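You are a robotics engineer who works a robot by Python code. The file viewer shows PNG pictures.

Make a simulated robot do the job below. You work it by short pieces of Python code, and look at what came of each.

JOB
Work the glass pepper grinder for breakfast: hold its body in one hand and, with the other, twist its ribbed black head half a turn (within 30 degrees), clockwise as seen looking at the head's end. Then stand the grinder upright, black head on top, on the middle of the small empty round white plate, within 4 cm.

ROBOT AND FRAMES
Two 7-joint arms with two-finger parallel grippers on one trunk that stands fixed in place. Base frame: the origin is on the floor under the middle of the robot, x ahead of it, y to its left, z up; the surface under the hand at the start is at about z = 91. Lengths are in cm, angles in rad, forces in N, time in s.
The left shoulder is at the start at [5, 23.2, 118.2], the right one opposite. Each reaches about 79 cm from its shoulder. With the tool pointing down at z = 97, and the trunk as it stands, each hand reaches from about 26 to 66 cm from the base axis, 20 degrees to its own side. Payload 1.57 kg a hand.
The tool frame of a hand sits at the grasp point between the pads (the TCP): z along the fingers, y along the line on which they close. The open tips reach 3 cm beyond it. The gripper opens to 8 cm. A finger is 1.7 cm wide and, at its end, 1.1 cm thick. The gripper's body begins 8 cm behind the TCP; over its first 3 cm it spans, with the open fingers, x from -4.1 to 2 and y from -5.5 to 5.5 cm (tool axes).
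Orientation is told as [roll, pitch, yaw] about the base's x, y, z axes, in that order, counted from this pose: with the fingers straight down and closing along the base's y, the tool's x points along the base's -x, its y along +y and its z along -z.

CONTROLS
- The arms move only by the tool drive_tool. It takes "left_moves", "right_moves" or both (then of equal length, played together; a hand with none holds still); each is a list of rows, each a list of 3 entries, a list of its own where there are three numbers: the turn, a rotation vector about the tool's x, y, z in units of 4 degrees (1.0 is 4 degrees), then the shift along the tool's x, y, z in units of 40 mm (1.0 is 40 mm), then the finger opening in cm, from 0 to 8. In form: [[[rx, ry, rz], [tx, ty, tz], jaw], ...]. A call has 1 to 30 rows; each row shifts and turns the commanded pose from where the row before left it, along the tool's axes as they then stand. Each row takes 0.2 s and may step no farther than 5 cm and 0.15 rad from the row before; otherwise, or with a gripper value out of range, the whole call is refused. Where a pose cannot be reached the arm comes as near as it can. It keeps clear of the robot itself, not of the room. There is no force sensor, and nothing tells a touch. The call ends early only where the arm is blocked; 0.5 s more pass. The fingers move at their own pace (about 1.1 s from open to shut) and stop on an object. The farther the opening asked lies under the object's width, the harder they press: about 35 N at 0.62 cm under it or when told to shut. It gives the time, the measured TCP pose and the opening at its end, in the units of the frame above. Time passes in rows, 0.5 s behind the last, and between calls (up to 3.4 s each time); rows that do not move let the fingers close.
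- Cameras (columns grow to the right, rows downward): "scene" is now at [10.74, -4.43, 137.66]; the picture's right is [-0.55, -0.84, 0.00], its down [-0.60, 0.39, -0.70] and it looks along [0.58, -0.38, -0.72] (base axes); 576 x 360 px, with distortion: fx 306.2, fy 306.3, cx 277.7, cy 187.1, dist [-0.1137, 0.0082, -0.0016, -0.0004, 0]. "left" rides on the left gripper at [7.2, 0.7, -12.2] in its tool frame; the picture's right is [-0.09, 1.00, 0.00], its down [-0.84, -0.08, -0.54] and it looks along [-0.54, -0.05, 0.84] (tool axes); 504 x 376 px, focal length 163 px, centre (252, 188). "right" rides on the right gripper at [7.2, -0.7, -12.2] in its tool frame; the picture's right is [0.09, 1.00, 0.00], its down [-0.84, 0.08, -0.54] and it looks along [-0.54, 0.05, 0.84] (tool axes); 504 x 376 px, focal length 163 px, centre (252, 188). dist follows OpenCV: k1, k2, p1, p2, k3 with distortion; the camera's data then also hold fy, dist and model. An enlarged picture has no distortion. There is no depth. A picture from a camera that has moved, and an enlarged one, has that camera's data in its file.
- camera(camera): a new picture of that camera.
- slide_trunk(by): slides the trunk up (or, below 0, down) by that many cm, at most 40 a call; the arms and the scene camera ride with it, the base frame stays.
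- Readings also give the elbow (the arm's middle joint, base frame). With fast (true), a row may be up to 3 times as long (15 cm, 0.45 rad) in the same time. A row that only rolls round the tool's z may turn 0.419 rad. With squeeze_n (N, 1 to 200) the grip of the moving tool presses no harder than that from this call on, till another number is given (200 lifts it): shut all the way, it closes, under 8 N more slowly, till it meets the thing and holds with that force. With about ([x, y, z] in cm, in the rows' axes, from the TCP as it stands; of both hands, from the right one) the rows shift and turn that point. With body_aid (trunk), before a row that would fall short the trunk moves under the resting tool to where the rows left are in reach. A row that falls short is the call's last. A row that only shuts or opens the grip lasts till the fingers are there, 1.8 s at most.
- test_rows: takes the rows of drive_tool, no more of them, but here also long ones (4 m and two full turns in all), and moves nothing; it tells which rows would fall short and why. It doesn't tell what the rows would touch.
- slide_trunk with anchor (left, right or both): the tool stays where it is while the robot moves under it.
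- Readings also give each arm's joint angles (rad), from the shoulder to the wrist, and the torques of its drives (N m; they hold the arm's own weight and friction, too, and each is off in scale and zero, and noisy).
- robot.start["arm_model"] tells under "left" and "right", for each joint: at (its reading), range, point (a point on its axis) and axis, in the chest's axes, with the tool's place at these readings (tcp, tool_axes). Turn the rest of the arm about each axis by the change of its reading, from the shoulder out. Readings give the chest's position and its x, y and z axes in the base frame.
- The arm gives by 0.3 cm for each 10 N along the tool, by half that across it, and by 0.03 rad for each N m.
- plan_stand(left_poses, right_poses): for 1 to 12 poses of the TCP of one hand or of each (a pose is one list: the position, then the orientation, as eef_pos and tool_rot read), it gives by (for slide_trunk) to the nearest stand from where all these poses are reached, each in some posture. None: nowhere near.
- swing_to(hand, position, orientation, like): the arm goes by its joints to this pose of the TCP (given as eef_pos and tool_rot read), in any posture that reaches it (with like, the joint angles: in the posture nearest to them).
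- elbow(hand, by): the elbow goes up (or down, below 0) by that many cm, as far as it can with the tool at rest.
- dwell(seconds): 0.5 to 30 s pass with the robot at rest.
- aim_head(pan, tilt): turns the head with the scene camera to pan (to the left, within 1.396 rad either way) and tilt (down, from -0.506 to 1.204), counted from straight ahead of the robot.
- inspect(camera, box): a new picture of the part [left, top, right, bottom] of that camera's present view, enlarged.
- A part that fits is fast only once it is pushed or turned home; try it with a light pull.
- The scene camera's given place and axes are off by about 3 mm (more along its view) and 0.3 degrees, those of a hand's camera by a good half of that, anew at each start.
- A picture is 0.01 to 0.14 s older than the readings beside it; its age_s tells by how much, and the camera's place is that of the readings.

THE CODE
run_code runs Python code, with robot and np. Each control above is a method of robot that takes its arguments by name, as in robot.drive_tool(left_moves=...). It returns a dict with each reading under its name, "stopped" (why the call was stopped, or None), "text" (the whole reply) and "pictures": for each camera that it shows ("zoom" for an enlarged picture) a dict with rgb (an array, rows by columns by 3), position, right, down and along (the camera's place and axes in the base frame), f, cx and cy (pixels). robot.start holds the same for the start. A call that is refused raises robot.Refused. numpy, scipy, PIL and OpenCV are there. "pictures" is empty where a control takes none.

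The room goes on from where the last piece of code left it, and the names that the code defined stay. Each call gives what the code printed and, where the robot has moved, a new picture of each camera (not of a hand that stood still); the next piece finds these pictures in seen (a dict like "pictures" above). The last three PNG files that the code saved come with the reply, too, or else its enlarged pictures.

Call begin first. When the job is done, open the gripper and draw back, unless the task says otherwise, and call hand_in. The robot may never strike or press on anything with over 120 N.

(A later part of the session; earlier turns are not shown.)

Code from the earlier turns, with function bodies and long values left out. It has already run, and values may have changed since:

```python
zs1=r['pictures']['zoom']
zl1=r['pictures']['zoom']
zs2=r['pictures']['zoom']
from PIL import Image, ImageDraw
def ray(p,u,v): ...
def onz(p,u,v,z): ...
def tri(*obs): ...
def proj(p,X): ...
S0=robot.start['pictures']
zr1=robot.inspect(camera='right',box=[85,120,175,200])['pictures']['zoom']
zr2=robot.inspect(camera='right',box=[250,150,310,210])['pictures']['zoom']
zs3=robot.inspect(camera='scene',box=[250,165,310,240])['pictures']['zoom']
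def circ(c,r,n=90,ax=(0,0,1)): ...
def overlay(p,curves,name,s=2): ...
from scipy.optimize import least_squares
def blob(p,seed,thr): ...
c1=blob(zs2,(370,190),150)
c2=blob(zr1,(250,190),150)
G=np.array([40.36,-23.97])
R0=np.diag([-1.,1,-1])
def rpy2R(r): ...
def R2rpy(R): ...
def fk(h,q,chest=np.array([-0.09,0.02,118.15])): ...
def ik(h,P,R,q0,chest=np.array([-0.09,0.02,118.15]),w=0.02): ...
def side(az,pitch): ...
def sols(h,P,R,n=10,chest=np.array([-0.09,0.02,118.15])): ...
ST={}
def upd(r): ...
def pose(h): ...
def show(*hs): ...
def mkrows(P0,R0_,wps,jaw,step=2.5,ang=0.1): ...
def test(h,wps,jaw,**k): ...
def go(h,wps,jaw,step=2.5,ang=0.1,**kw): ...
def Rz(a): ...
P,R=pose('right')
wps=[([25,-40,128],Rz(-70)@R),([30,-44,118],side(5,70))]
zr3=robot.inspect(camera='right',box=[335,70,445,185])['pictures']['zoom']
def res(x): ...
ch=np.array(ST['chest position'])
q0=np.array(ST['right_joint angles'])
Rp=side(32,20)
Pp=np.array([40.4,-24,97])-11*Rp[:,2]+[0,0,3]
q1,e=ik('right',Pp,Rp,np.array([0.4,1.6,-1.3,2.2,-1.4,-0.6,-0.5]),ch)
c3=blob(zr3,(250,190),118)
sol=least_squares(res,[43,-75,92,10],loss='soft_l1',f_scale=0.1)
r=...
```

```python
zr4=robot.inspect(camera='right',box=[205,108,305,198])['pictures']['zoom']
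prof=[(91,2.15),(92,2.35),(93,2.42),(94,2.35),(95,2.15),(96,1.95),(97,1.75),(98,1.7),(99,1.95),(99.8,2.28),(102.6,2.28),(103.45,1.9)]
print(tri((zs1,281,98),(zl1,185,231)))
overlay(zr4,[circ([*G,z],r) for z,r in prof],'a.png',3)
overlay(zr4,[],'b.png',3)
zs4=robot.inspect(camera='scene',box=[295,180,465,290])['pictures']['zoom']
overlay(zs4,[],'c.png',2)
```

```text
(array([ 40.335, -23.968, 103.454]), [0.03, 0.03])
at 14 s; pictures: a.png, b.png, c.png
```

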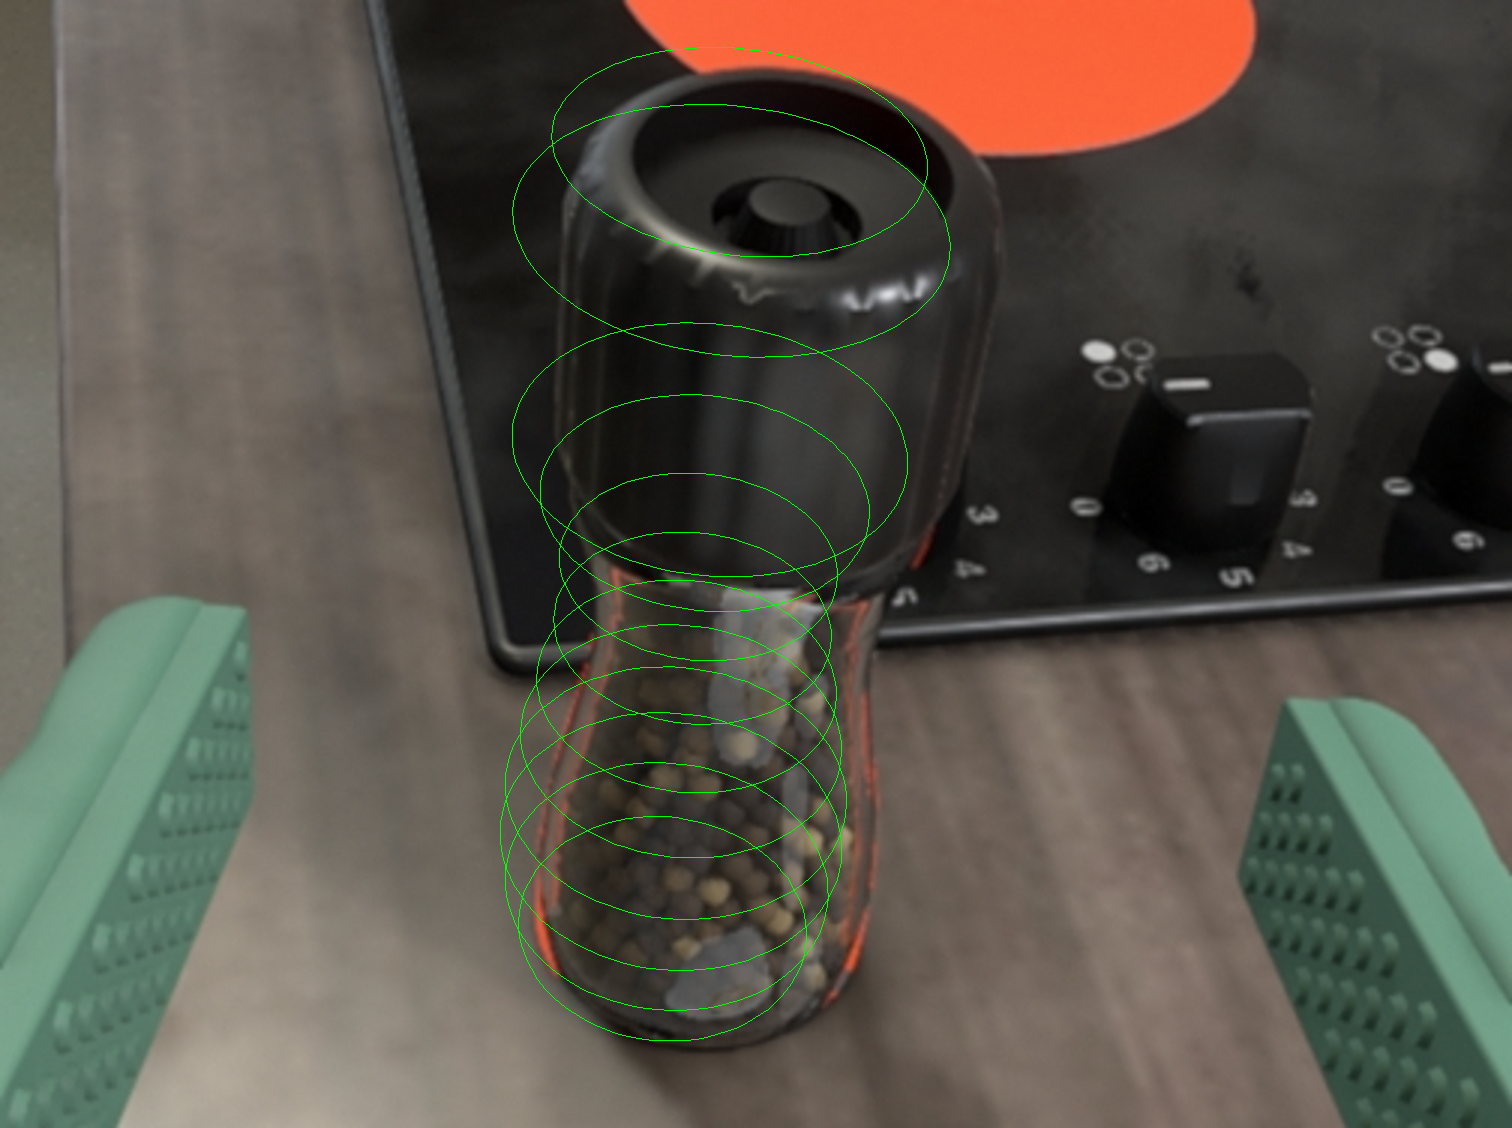

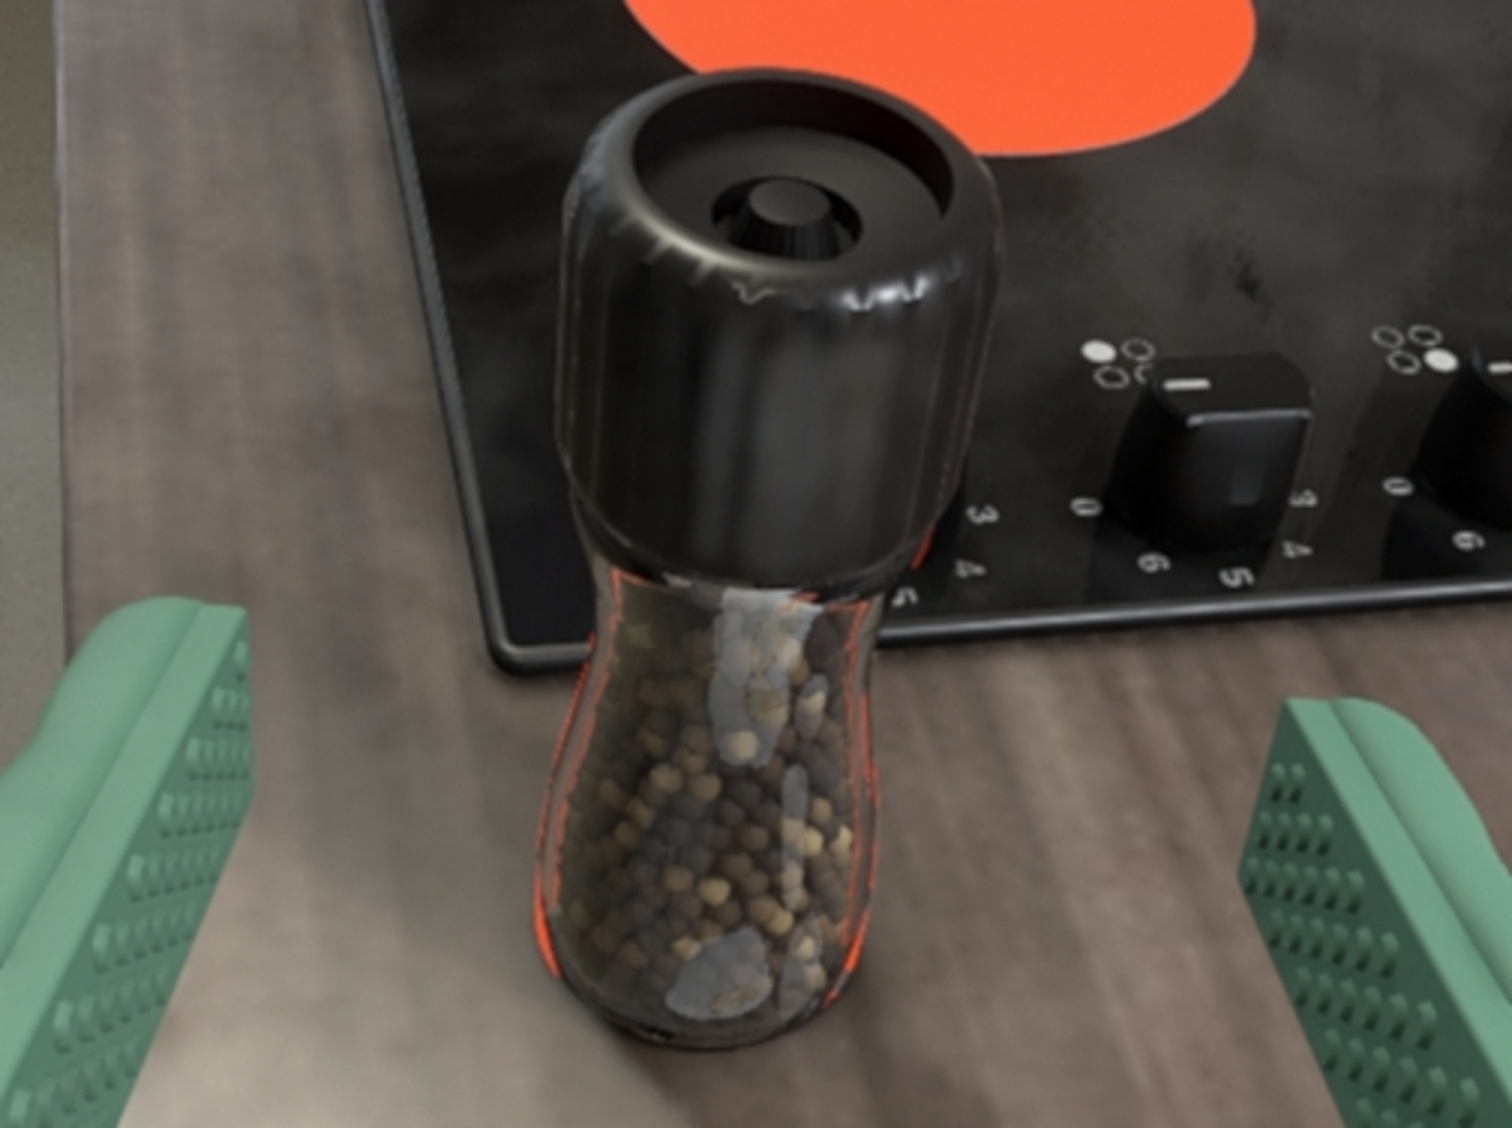

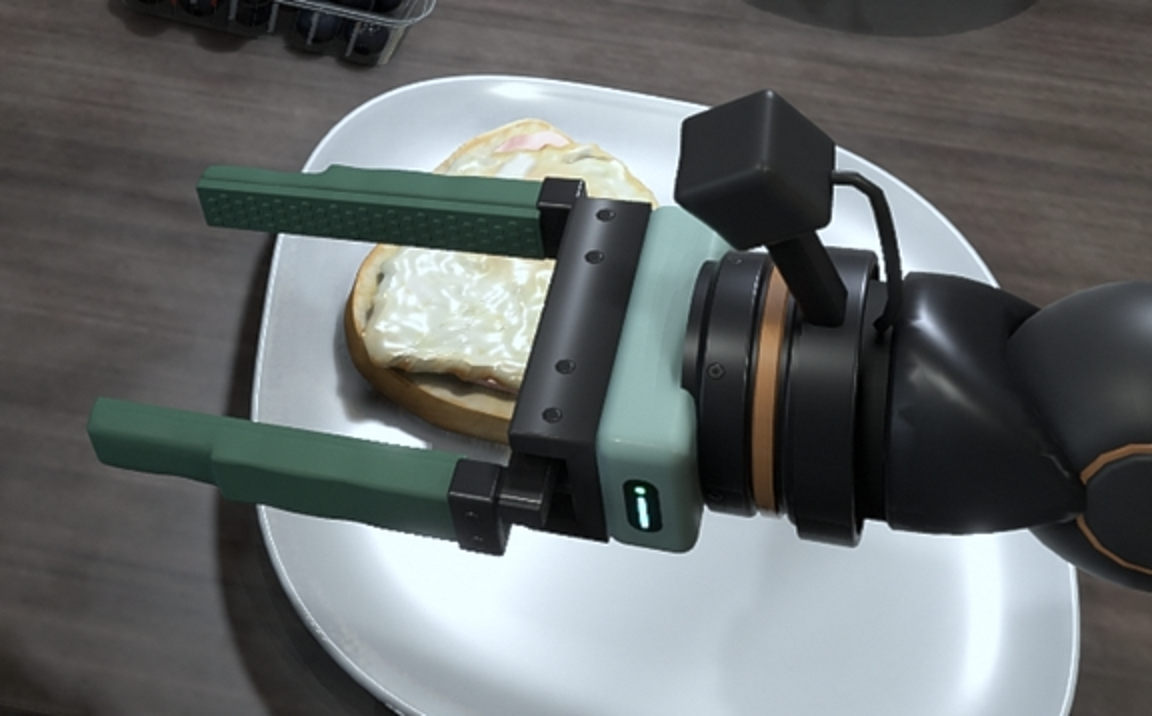

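```python
o=[(zr4,788/3-.5,200/3-.5),(zs3,560/2-.5,135/2-.5),(zl1,383/2-.5,457/2-.5),(zr2,517/2-.5,440/2-.5)]
print(tri(*o));print(tri(o[0],o[3]));print(tri(o[0],o[1]));print(tri(o[0],o[2]));print(tri(o[1],o[2]))
# where do the open tips project
P,R=pose('right')
tips=[P+R@np.array([sx*0.85,sy*4,3]) for sx in(1,-1) for sy in(-1,1)]
print((proj(zr4,np.array(tips))+.5)*3)
```

```text
(array([ 40.641, -24.141, 102.807]), [0.26, 0.07, 0.14, 0.22])
(array([ 40.977, -24.023, 102.598]), [0.2, 0.2])
(array([ 40.807, -24.268, 102.673]), [0.11, 0.11])
(array([ 40.664, -24.275, 102.736]), [0.17, 0.17])
(array([ 40.449, -24.04 , 102.918]), [0.01, 0.01])
[[ 219.734  602.067]
 [1224.215  687.706]
 [ 228.223  795.431]
 [1179.01   871.945]]
at 14 s; pictures: none, as the robot has not moved
```

```python
G3=np.array([40.47,-24.08,97.3]);Rg=side(30,15)
wps=[(G3-8*Rg[:,2]+[0,0,1],Rg),(G3-4*Rg[:,2],Rg)]
r=test('right',wps+[(G3,Rg)],8)
if 'short' not in r['text']:
    go('right',wps,8,step=1.2,ang=0.05);show('right')
    z=robot.inspect(camera='right',box=[190,70,320,215])['pictures']['zoom']
    overlay(z,[circ([*G3[:2],zz],rr) for zz,rr in prof],'a.png',2)
    z=robot.inspect(camera='scene',box=[245,190,365,280])['pictures']['zoom'];overlay(z,[],'b.png',2)
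```

```text
6 every row is in reach
right err [-0.044 -0.068  0.205] [-0.146 -0.219 -0.084]
t 16.0 stopped None chest [-0.13, -0.02, 127.05]
right [ 37.08 -26.08  98.54] z [ 0.838  0.481 -0.257] x [0.221 0.132 0.966] w 8.01 
   q [0.363, 1.503, -1.368, 2.182, -1.506, -0.6, -0.632] tau [3.28, 6.85, 2.72, 2.11, -0.1, -0.77, -0.09] elb [6.82, -52.32, 123.46]
at 16 s; pictures: scene, right, a.png, b.png
```

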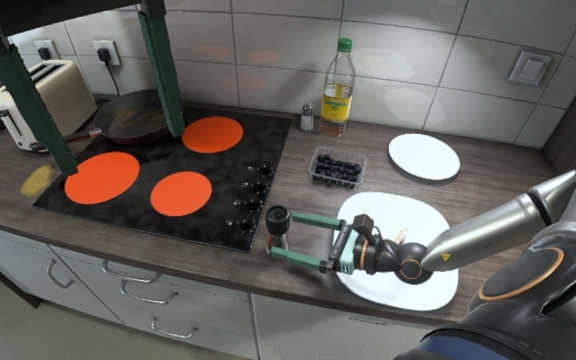

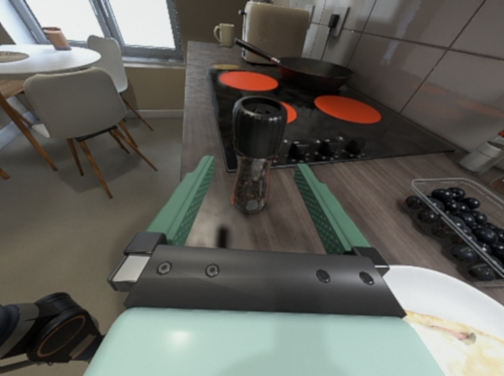

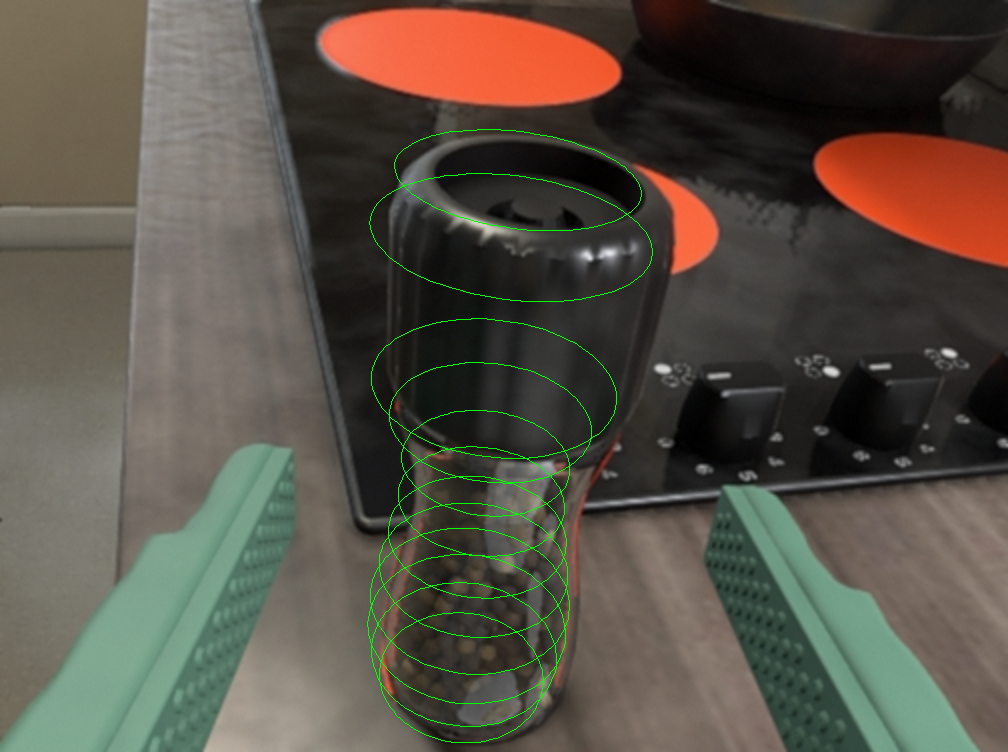

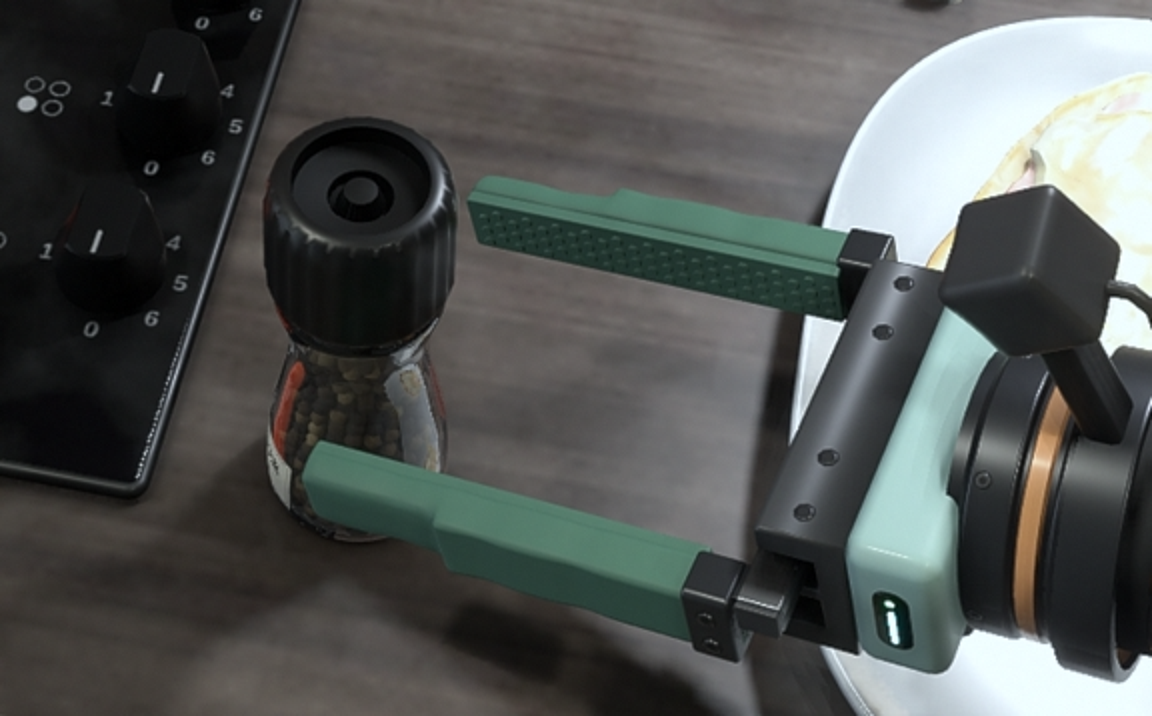

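```python
go('right',[(G3,Rg)],8,step=0.8)
def jaw(h,ws,**kw):
    r=upd(robot.drive_tool(**{h+'_moves':[[[0,0,0],[0,0,0],float(w)] for w in ws]},**kw));print(h,'width',ST[h+'_width'],r['stopped']);return r
jaw('right',[6.5,5.0]);show('right')
z=robot.inspect(camera='right',box=[190,45,330,215])['pictures']['zoom'];overlay(z,[],'a.png',2)
z=robot.inspect(camera='scene',box=[245,190,345,280])['pictures']['zoom'];overlay(z,[],'b.png',2)
```

```text
right err [ 0.06 -0.06  0.14] [ 0.083  0.31  -0.259]
right width 4.99 None
t 18.5 stopped None chest [-0.13, -0.02, 127.05]
right [ 40.47 -24.01  97.34] z [ 0.836  0.482 -0.261] x [0.228 0.127 0.965] w 4.99 
   q [0.41, 1.37, -1.325, 2.112, -1.358, -0.517, -0.764] tau [3.97, 6.06, 3.11, 1.91, -0.17, -0.7, -0.03] elb [8.55, -51.72, 120.15]
at 19 s; pictures: scene, right, a.png, b.png
```

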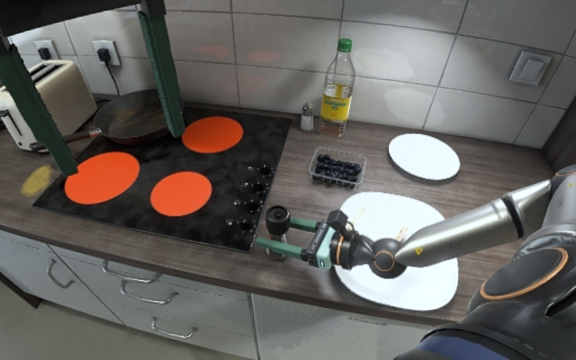

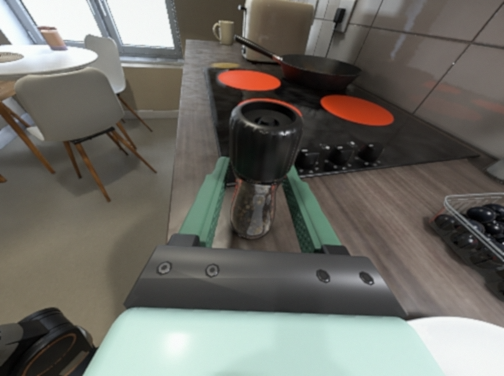

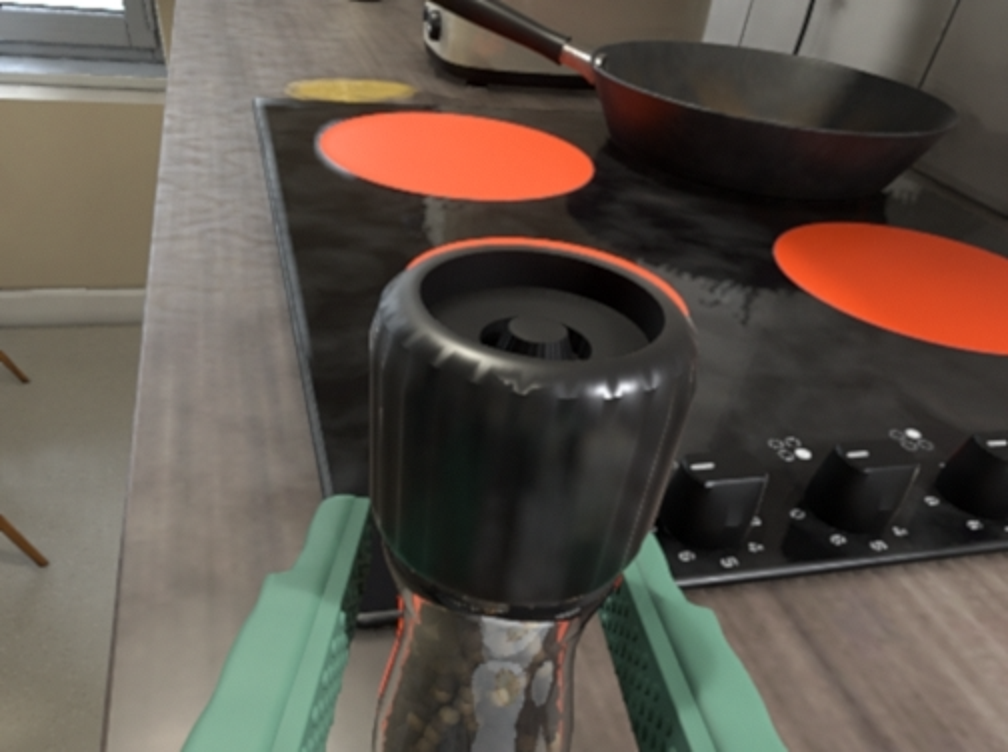

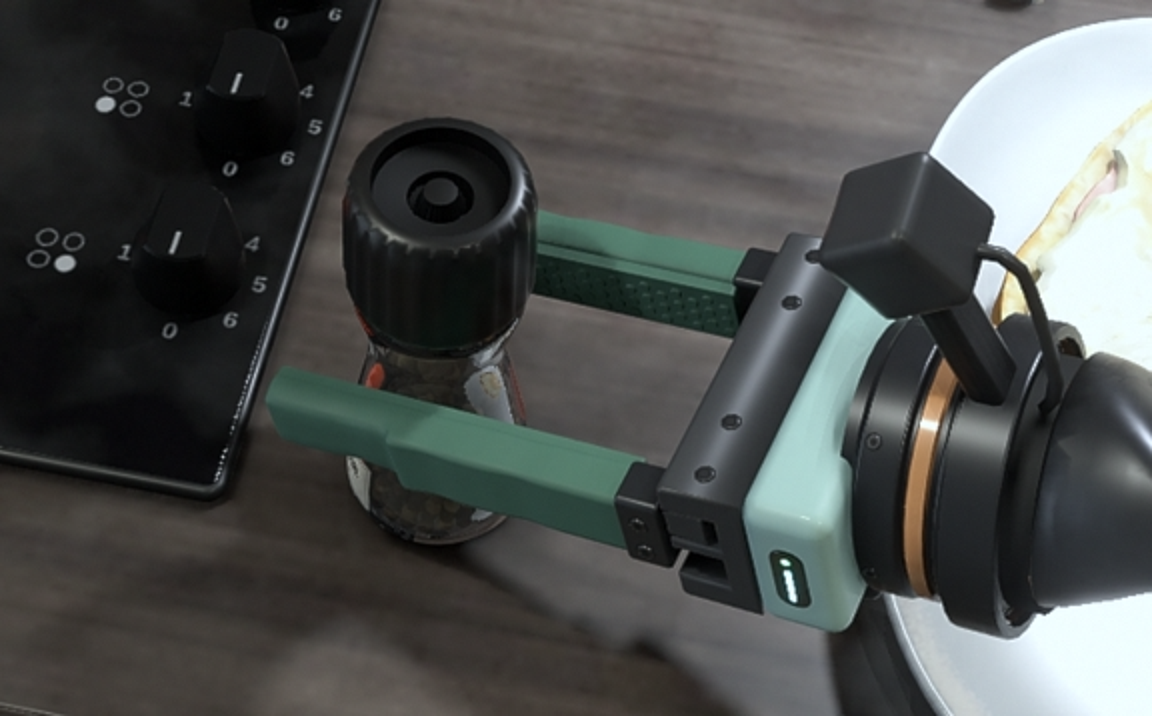

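```python
zb=robot.inspect(camera='right',box=[200,90,330,245])['pictures']['zoom']
robot.drive_tool(right_moves=[[[0,0,0],[0,0.1/4,0],4.4]])
jaw('right',[4.0,3.6,3.2,2.8,0]);show('right')
Pgrasp,Rgrasp=pose('right')
za=robot.inspect(camera='right',box=[200,90,330,245])['pictures']['zoom']
Image.fromarray(np.hstack([zb['rgb'],za['rgb']])).resize((2*2*za['rgb'].shape[1],2*za['rgb'].shape[0]),Image.BICUBIC).save('a.png')
z=robot.inspect(camera='scene',box=[245,190,345,280])['pictures']['zoom'];overlay(z,[],'b.png',2)
```

```text
right width 3.81 None
t 20.5 stopped None chest [-0.13, -0.02, 127.05]
right [ 40.58 -24.05  97.42] z [ 0.836  0.482 -0.262] x [0.228 0.129 0.965] w 3.81 
   q [0.412, 1.37, -1.323, 2.107, -1.361, -0.513, -0.759] tau [3.92, 6.29, 3.18, 1.97, -0.15, -0.72, -0.01] elb [8.73, -51.41, 120.34]
at 21 s; pictures: scene, right, b.png
```

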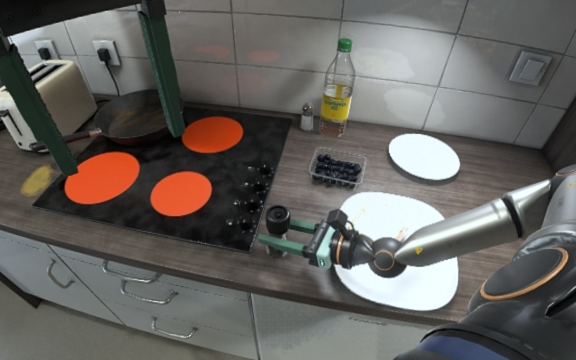

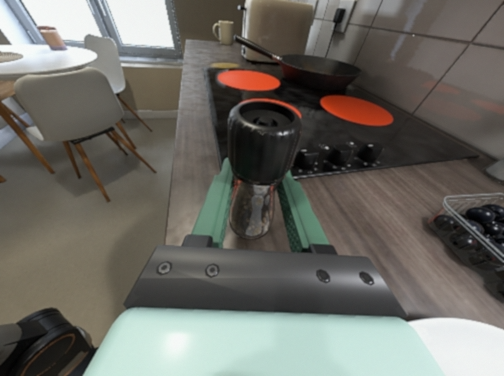

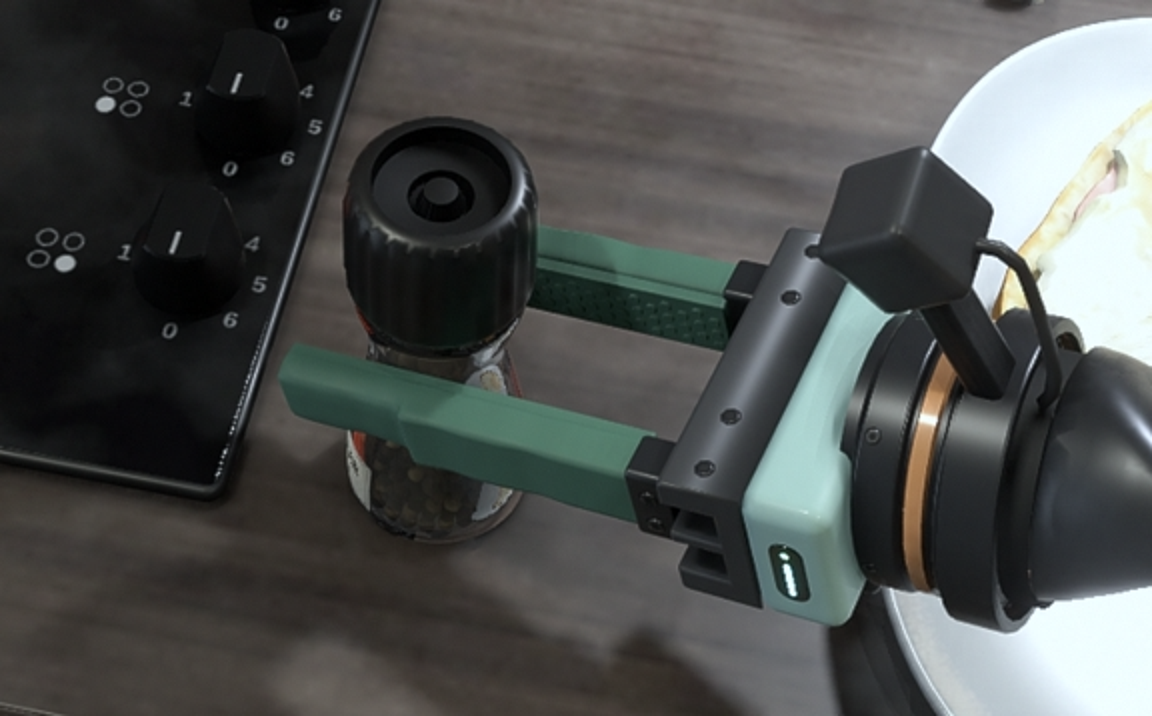

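```python
ch=np.array(ST['chest position']);qr=np.array(ST['right_joint angles']);ql=np.array(ST['left_joint angles'])
for T,az in (([39,-19,101.5],36),([40,-18,101.5],33),([38,-18,101.5],40)):
    T=np.array(T,float)
    q,e=ik('right',T,side(az,15),qr,ch);print('R',T,az,q,round(e,3))
    q=ql.copy()
    for yaw in (0,-45,-90,-135,-180,-225):
        q,e=ik('left',T+[0,0,6.3],Rz(yaw)@R0,q,ch);print('  L',yaw,q,round(e,3),'cam dir',(Rz(yaw)@R0)[:2,0],'elb',fk('left',q,ch)[2][3])
```

```text
R [ 39.  -19.  101.5] 36 [ 0.499  1.383 -1.331  2.279 -1.111 -0.439 -1.036] 0.0
  L 0 [ 1.622 -0.391 -1.571  0.99  -1.523  1.542 -1.759] 1.06 cam dir [-1.  0.] elb [ 31.295  10.107 128.398]
  L -45 [ 1.622 -0.391 -1.571  0.99  -1.523  1.542 -2.545] 1.061 cam dir [-0.707  0.707] elb [ 31.295  10.107 128.398]
  L -90 [ 1.677 -0.336 -1.634  1.231 -1.571  1.452 -2.992] 4.725 cam dir [-0.  1.] elb [ 31.877  11.598 129.795]
  L -135 [ 2.355 -0.391 -2.289  1.799 -1.733  0.298 -2.992] 12.41 cam dir [0.707 0.707] elb [ 24.667  10.565 144.938]
  L -180 [ 2.384 -0.391 -2.513  1.479 -2.852 -0.65  -2.668] 9.49 cam dir [1. 0.] elb [ 24.444  10.87  145.39 ]
  L -225 [ 2.477 -0.391 -2.459  1.526 -2.852 -0.678 -2.992] 12.788 cam dir [ 0.707 -0.707] elb [ 22.578  10.79  147.149]
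R [ 40.  -18.  101.5] 33 [ 0.561  1.32  -1.382  2.286 -0.932 -0.517 -1.207] 0.0
  L 0 [ 1.621 -0.391 -1.571  0.949 -1.524  1.561 -1.801] 0.588 cam dir [-1.  0.] elb [ 31.297  10.107 128.365]
  L -45 [ 1.621 -0.391 -1.571  0.949 -1.524  1.561 -2.586] 0.588 cam dir [-0.707  0.707] elb [ 31.297  10.107 128.364]
  L -90 [ 1.684 -0.303 -1.646  1.255 -1.571  1.441 -2.992] 4.995 cam dir [-0.  1.] elb [ 32.23   12.513 130.007]
  L -135 [ 2.379 -0.391 -2.345  1.806 -1.755  0.225 -2.992] 12.389 cam dir [0.707 0.707] elb [ 24.302  10.635 145.381]
  L -180 [ 2.376 -0.391 -2.541  1.459 -2.852 -0.671 -2.683] 9.105 cam dir [1. 0.] elb [ 24.625  10.912 145.224]
  L -225 [ 2.466 -0.391 -2.486  1.505 -2.852 -0.699 -2.992] 12.723 cam dir [ 0.707 -0.707] elb [ 22.85  10.83 146.93]
R [ 38.  -18.  101.5] 40 [ 0.486  1.388 -1.321  2.281 -1.215 -0.382 -0.959] 0.0
  L 0 [ 1.624 -0.391 -1.571  1.015 -1.519  1.571 -1.735] 0.223 cam dir [-1.  0.] elb [ 31.293  10.107 128.444]
  L -45 [ 1.624 -0.391 -1.571  1.015 -1.519  1.571 -2.52 ] 0.224 cam dir [-0.707  0.707] elb [ 31.293  10.107 128.443]
  L -90 [ 1.666 -0.312 -1.617  1.274 -1.571  1.479 -2.992] 4.074 cam dir [-0.  1.] elb [ 32.168  12.245 129.56 ]
  L -135 [ 2.386 -0.391 -2.287  1.837 -1.716  0.289 -2.992] 11.956 cam dir [0.707 0.707] elb [ 24.101  10.562 145.544]
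  L -180 [ 2.417 -0.391 -2.507  1.523 -2.852 -0.644 -2.658] 8.948 cam dir [1. 0.] elb [ 23.812  10.86  146.036]
  L -225 [ 2.514 -0.391 -2.448  1.574 -2.852 -0.664 -2.992] 12.254 cam dir [ 0.707 -0.707] elb [ 21.822  10.775 147.781]
at 21 s; pictures: none, as the robot has not moved
```

```python
for T,az in (([41,-13,101.5],35),([41,-11,101.5],38),([39,-13,101.5],42)):
    T=np.array(T,float)
    q,e=ik('right',T,side(az,15),qr,ch);print('R',T,az,q,round(e,3))
    q=np.array([1.62,-0.3,-1.5,1.0,-1.5,1.6,2.0])
    for cam in (60,0,-60,-120):
        q,e=ik('left',T+[0,0,6.3],Rz(cam-180)@R0,q,ch);print('  L',cam,q,round(e,3),'elb',fk('left',q,ch)[2][3])
print(onz(S0['scene'],172,166,91.3),onz(S0['scene'],172,189,91.3),onz(S0['scene'],88,152,91.3),onz(S0['scene'],236,197,92))
```

```text
R [ 41.  -13.  101.5] 35 [ 0.719  1.155 -1.514  2.272 -0.733 -0.593 -1.412] 0.0
  L 60 [ 1.609 -0.233 -1.557  1.124 -1.54   1.591  2.406] 0.0 elb [ 33.037  14.432 128.142]
  L 0 [ 1.605 -0.234 -1.551  1.124 -1.546  1.596  1.359] 0.0 elb [ 33.04   14.43  128.036]
  L -60 [ 1.601 -0.234 -1.547  1.124 -1.551  1.599  0.312] 0.0 elb [ 33.043  14.429 127.953]
  L -120 [ 1.599 -0.234 -1.543  1.125 -1.556  1.601 -0.736] 0.0 elb [ 33.045  14.429 127.886]
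R [ 41.  -11.  101.5] 38 [ 0.781  1.107 -1.565  2.256 -0.706 -0.576 -1.437] 0.0
  L 60 [ 1.608 -0.158 -1.556  1.221 -1.54   1.592  2.427] 0.0 elb [ 33.621  16.595 128.133]
  L 0 [ 1.603 -0.158 -1.55   1.221 -1.546  1.596  1.38 ] 0.0 elb [ 33.625  16.592 128.013]
  L -60 [ 1.599 -0.158 -1.545  1.222 -1.552  1.6    0.333] 0.0 elb [ 33.627  16.591 127.918]
  L -120 [ 1.596 -0.158 -1.542  1.222 -1.556  1.603 -0.714] 0.0 elb [ 33.629  16.591 127.843]
R [ 39.  -13.  101.5] 42 [ 0.689  1.227 -1.494  2.278 -0.884 -0.433 -1.296] 0.0
  L 60 [ 1.61  -0.214 -1.556  1.221 -1.537  1.59   2.484] 0.0 elb [ 33.197  14.97  128.178]
  L 0 [ 1.605 -0.215 -1.55   1.221 -1.545  1.595  1.437] 0.0 elb [ 33.202  14.967 128.046]
  L -60 [ 1.601 -0.215 -1.545  1.221 -1.55   1.599  0.39 ] 0.0 elb [ 33.205  14.966 127.942]
  L -120 [ 1.597 -0.215 -1.541  1.221 -1.555  1.602 -0.658] 0.0 elb [ 33.207  14.965 127.86 ]
[ 67.385 -12.576  91.3  ] [ 60.282 -10.058  91.3  ] [84.732  3.893 91.3  ] [ 50.149 -20.222  92.   ]
at 21 s; pictures: none, as the robot has not moved
```

```python
go('right',[(Pgrasp+[0,0,4.2],Rg)],0,step=0.7);show('right')
z1=robot.inspect(camera='right',box=[200,90,330,245])['pictures']['zoom']
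def pair(ps,name,s=1.5):
    a=np.hstack([p['rgb'] for p in ps]);Image.fromarray(a).resize((int(a.shape[1]*s),int(a.shape[0]*s)),Image.BICUBIC).save(name)
pair([za,z1],'a.png')
```

```text
right err [-0.12 -0.09 -0.29] [0.066 0.367 0.369]
t 22.3 stopped None chest [-0.12, -0.02, 127.05]
right [ 40.46 -24.14 101.33] z [ 0.832  0.489 -0.264] x [0.229 0.13  0.965] w 4.2 
   q [0.452, 1.468, -1.281, 2.217, -1.241, -0.461, -0.817] tau [4.63, 6.15, 3.88, 2.26, -0.19, -1.0, -0.09] elb [7.69, -52.21, 123.07]
at 22 s; pictures: scene, right, a.png
```

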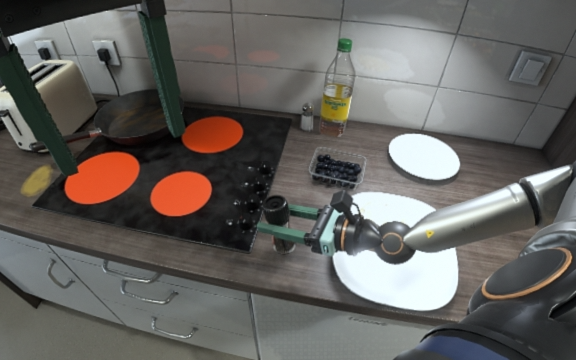

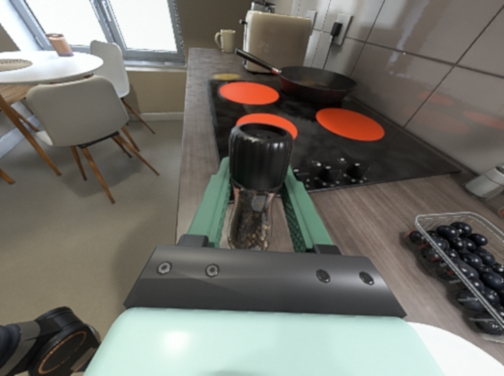

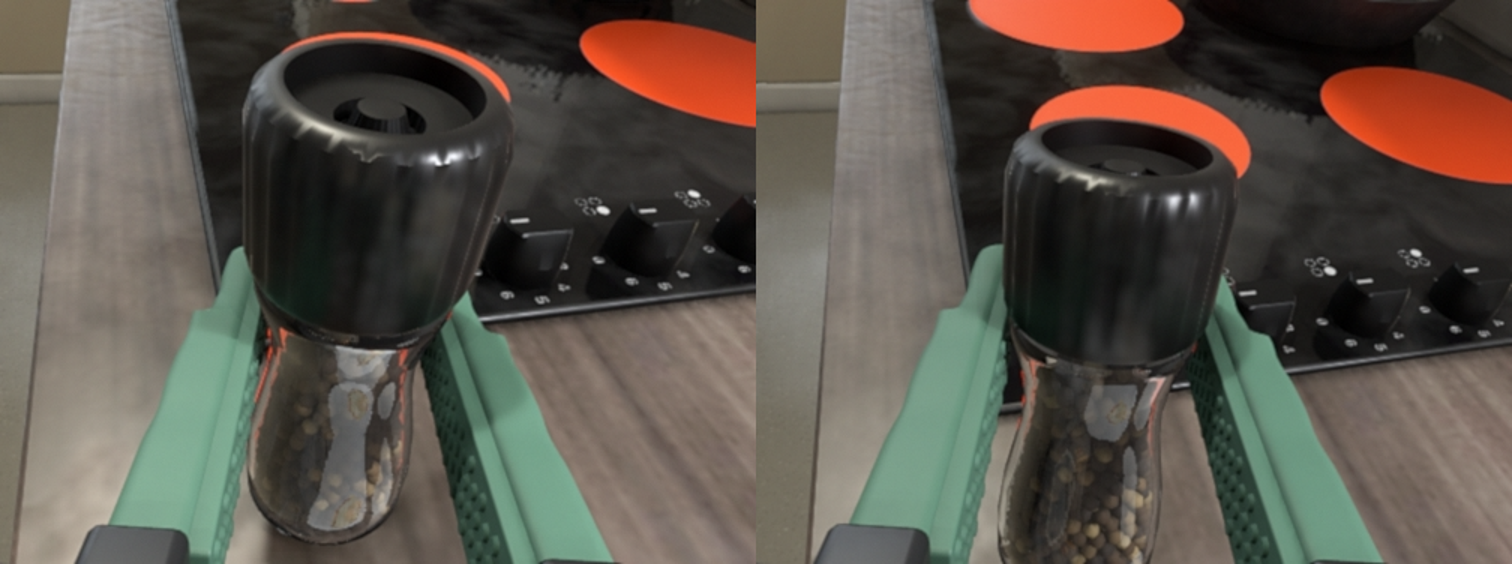

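```python
zs5=robot.inspect(camera='scene',box=[245,185,335,265])['pictures']['zoom'];overlay(zs5,[],'a.png',2)
zl5=robot.inspect(camera='left',box=[150,110,220,175])['pictures']['zoom'];overlay(zl5,[],'b.png',2)
zr5=robot.inspect(camera='right',box=[195,110,325,260])['pictures']['zoom'];overlay(zr5,[],'c.png',2)
```

```text
at 22 s; pictures: a.png, b.png, c.png
```

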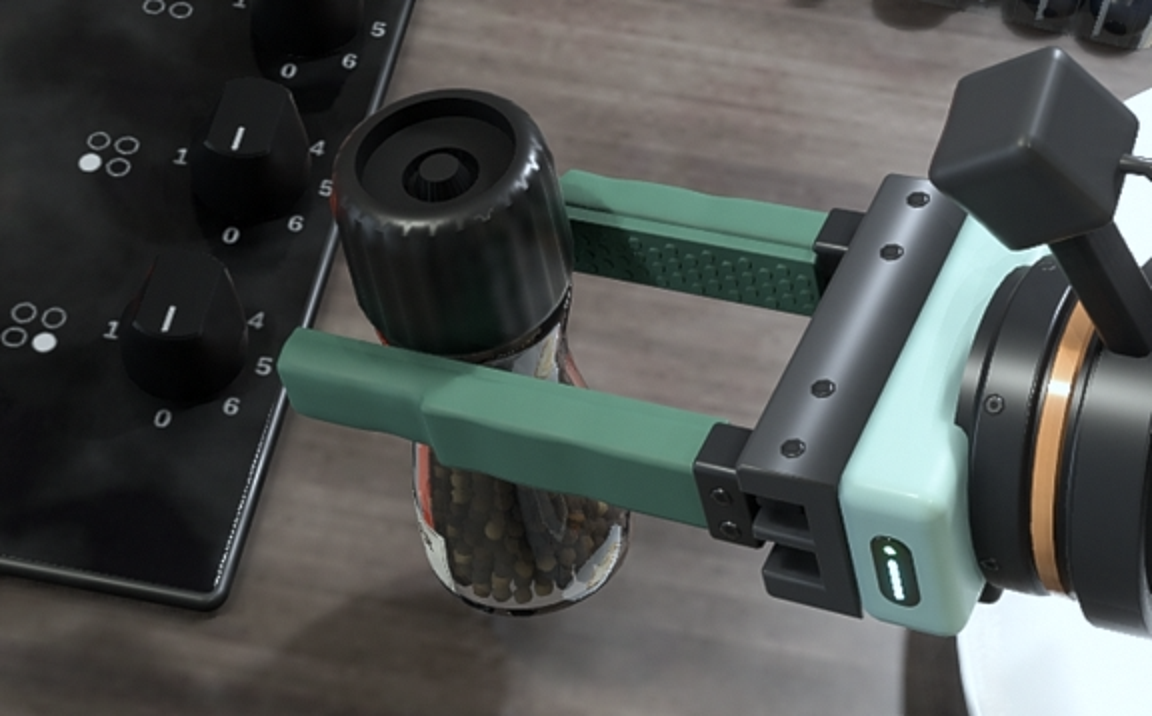

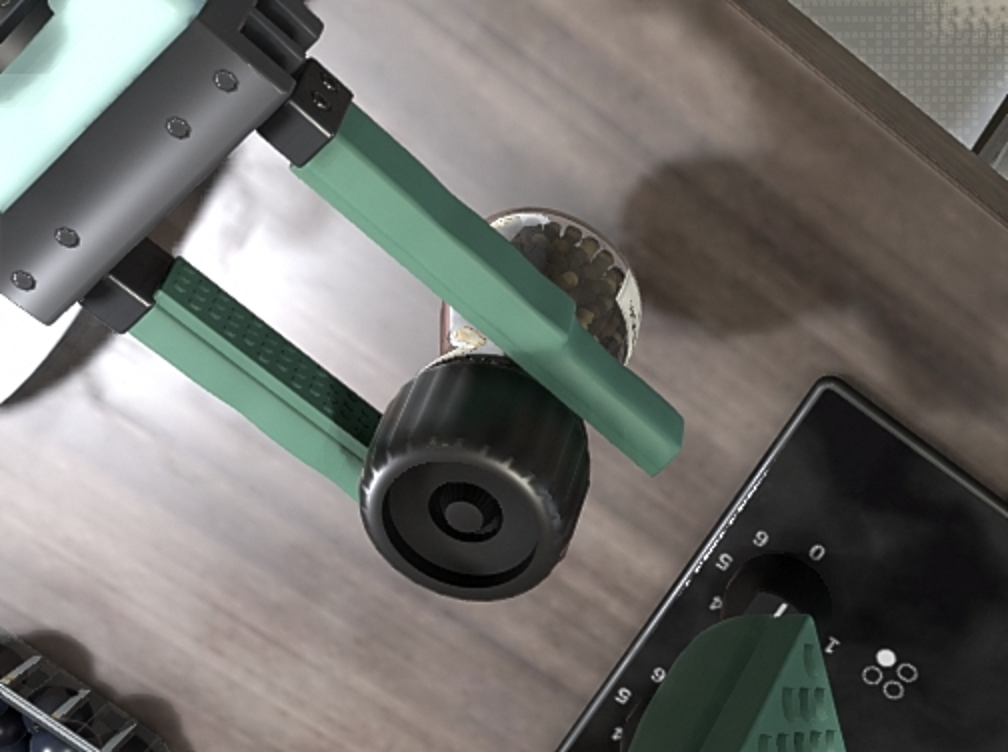

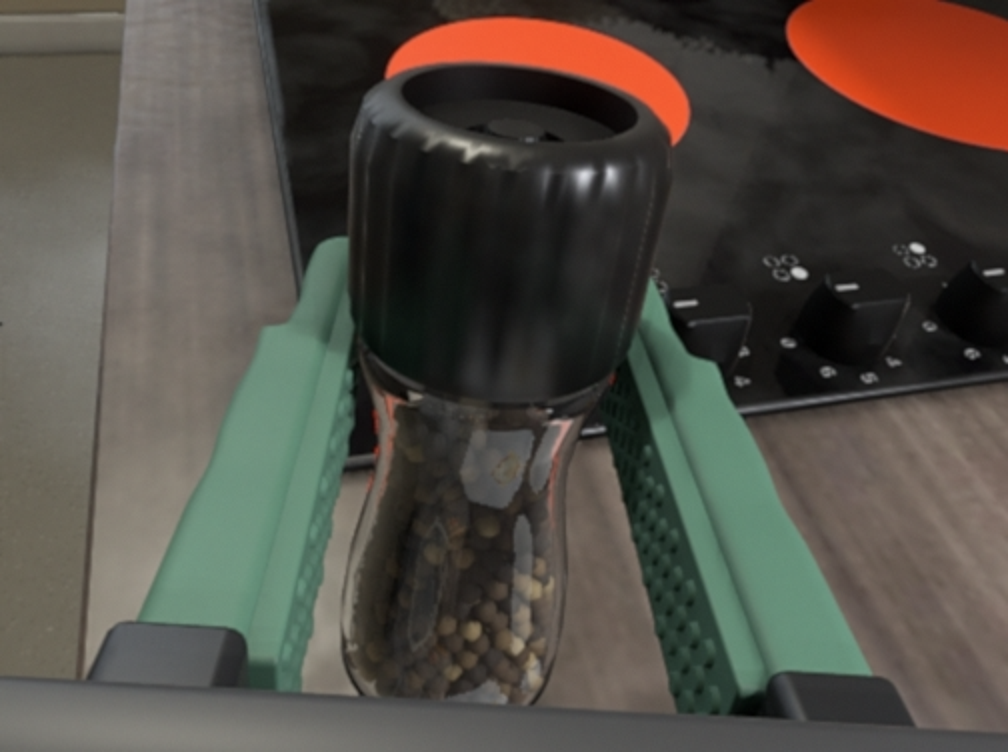

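```python
print(ST.keys())
K,e=tri((zs5,438/2-.5,167/2-.5),(zl5,463/2-.5,516/2-.5));print('knob',K,e)
print(tri((zs5,438/2-.5,167/2-.5),(zl5,463/2-.5,516/2-.5),(zr5,517/2-.5,129/2-.5)))
B,e=tri((zs5,523/2-.5,535/2-.5),(zl5,545/2-.5,300/2-.5));print('base~',B,e)
def model(K,ax):
    ax=np.array(ax,float);ax/=np.linalg.norm(ax)
    return [circ(K+(zz-102.9)*ax,rr,ax=ax) for zz,rr in prof]
P,R=pose('right');print(R[:,0],(K-B)/np.linalg.norm(K-B), R.T@(K-P))
overlay(zs5,model(K,R[:,0]),'a.png',2);overlay(zl5,model(K,R[:,0]),'b.png',2)
r=upd(robot.dwell(seconds=2));print(r['text'])
z2=robot.inspect(camera='right',box=[200,90,330,245])['pictures']['zoom'];pair([z1,z2],'c.png')
```

```text
dict_keys(['stopped', 'time', 'left_eef_pos', 'left_tool_rot', 'left_width', 'left_joint angles', 'left_joint torques', 'left_elbow', 'right_eef_pos', 'right_tool_rot', 'right_width', 'right_joint angles', 'right_joint torques', 'right_elbow', 'trunk travel left (down, up)', 'chest position', 'chest axes', 'head pan, tilt', "right joints allow a turn about the tool's z of"])
knob [ 41.304 -23.805 105.156] [0.01, 0.01]
(array([ 41.458, -23.945, 105.048]), [0.1, 0.12, 0.21])
base~ [ 39.446 -25.033  93.441] [0.23, 0.23]
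[0.229 0.13  0.965] [0.156 0.103 0.982] [ 3.928  0.122 -0.143]
time: 24.3
left_eef_pos: [34.52, -4.59, 133.78]
left_tool_rot: [0.0, 0.0, 0.0]
left_width: 7.99
left_joint angles: [2.089, -0.017, -1.239, 1.272, -1.126, 1.991, -1.667]
left_joint torques: [11.25, 1.86, 4.72, -1.75, -0.1, 0.13, 0.13]
left_elbow: [30.22, 20.63, 142.33]
right_eef_pos: [40.48, -24.12, 101.35]
right_tool_rot: [-0.016, 1.305, -2.627]
right_width: 4.2
right_joint angles: [0.452, 1.468, -1.279, 2.218, -1.239, -0.463, -0.819]
right_joint torques: [4.24, 6.33, 3.77, 2.06, -0.25, -0.91, -0.03]
right_elbow: [7.69, -52.21, 123.07]
trunk travel left (down, up): [-44.0, 0.3]
chest position: [-0.12, -0.03, 127.05]
chest axes: [[1.0, 0.0, -0.0001], [0.0, 1.0, 0.0001], [0.0001, -0.0001, 1.0]]
head pan, tilt: [-0.581, 0.799]
at 24 s; pictures: scene, a.png, b.png, c.png
```

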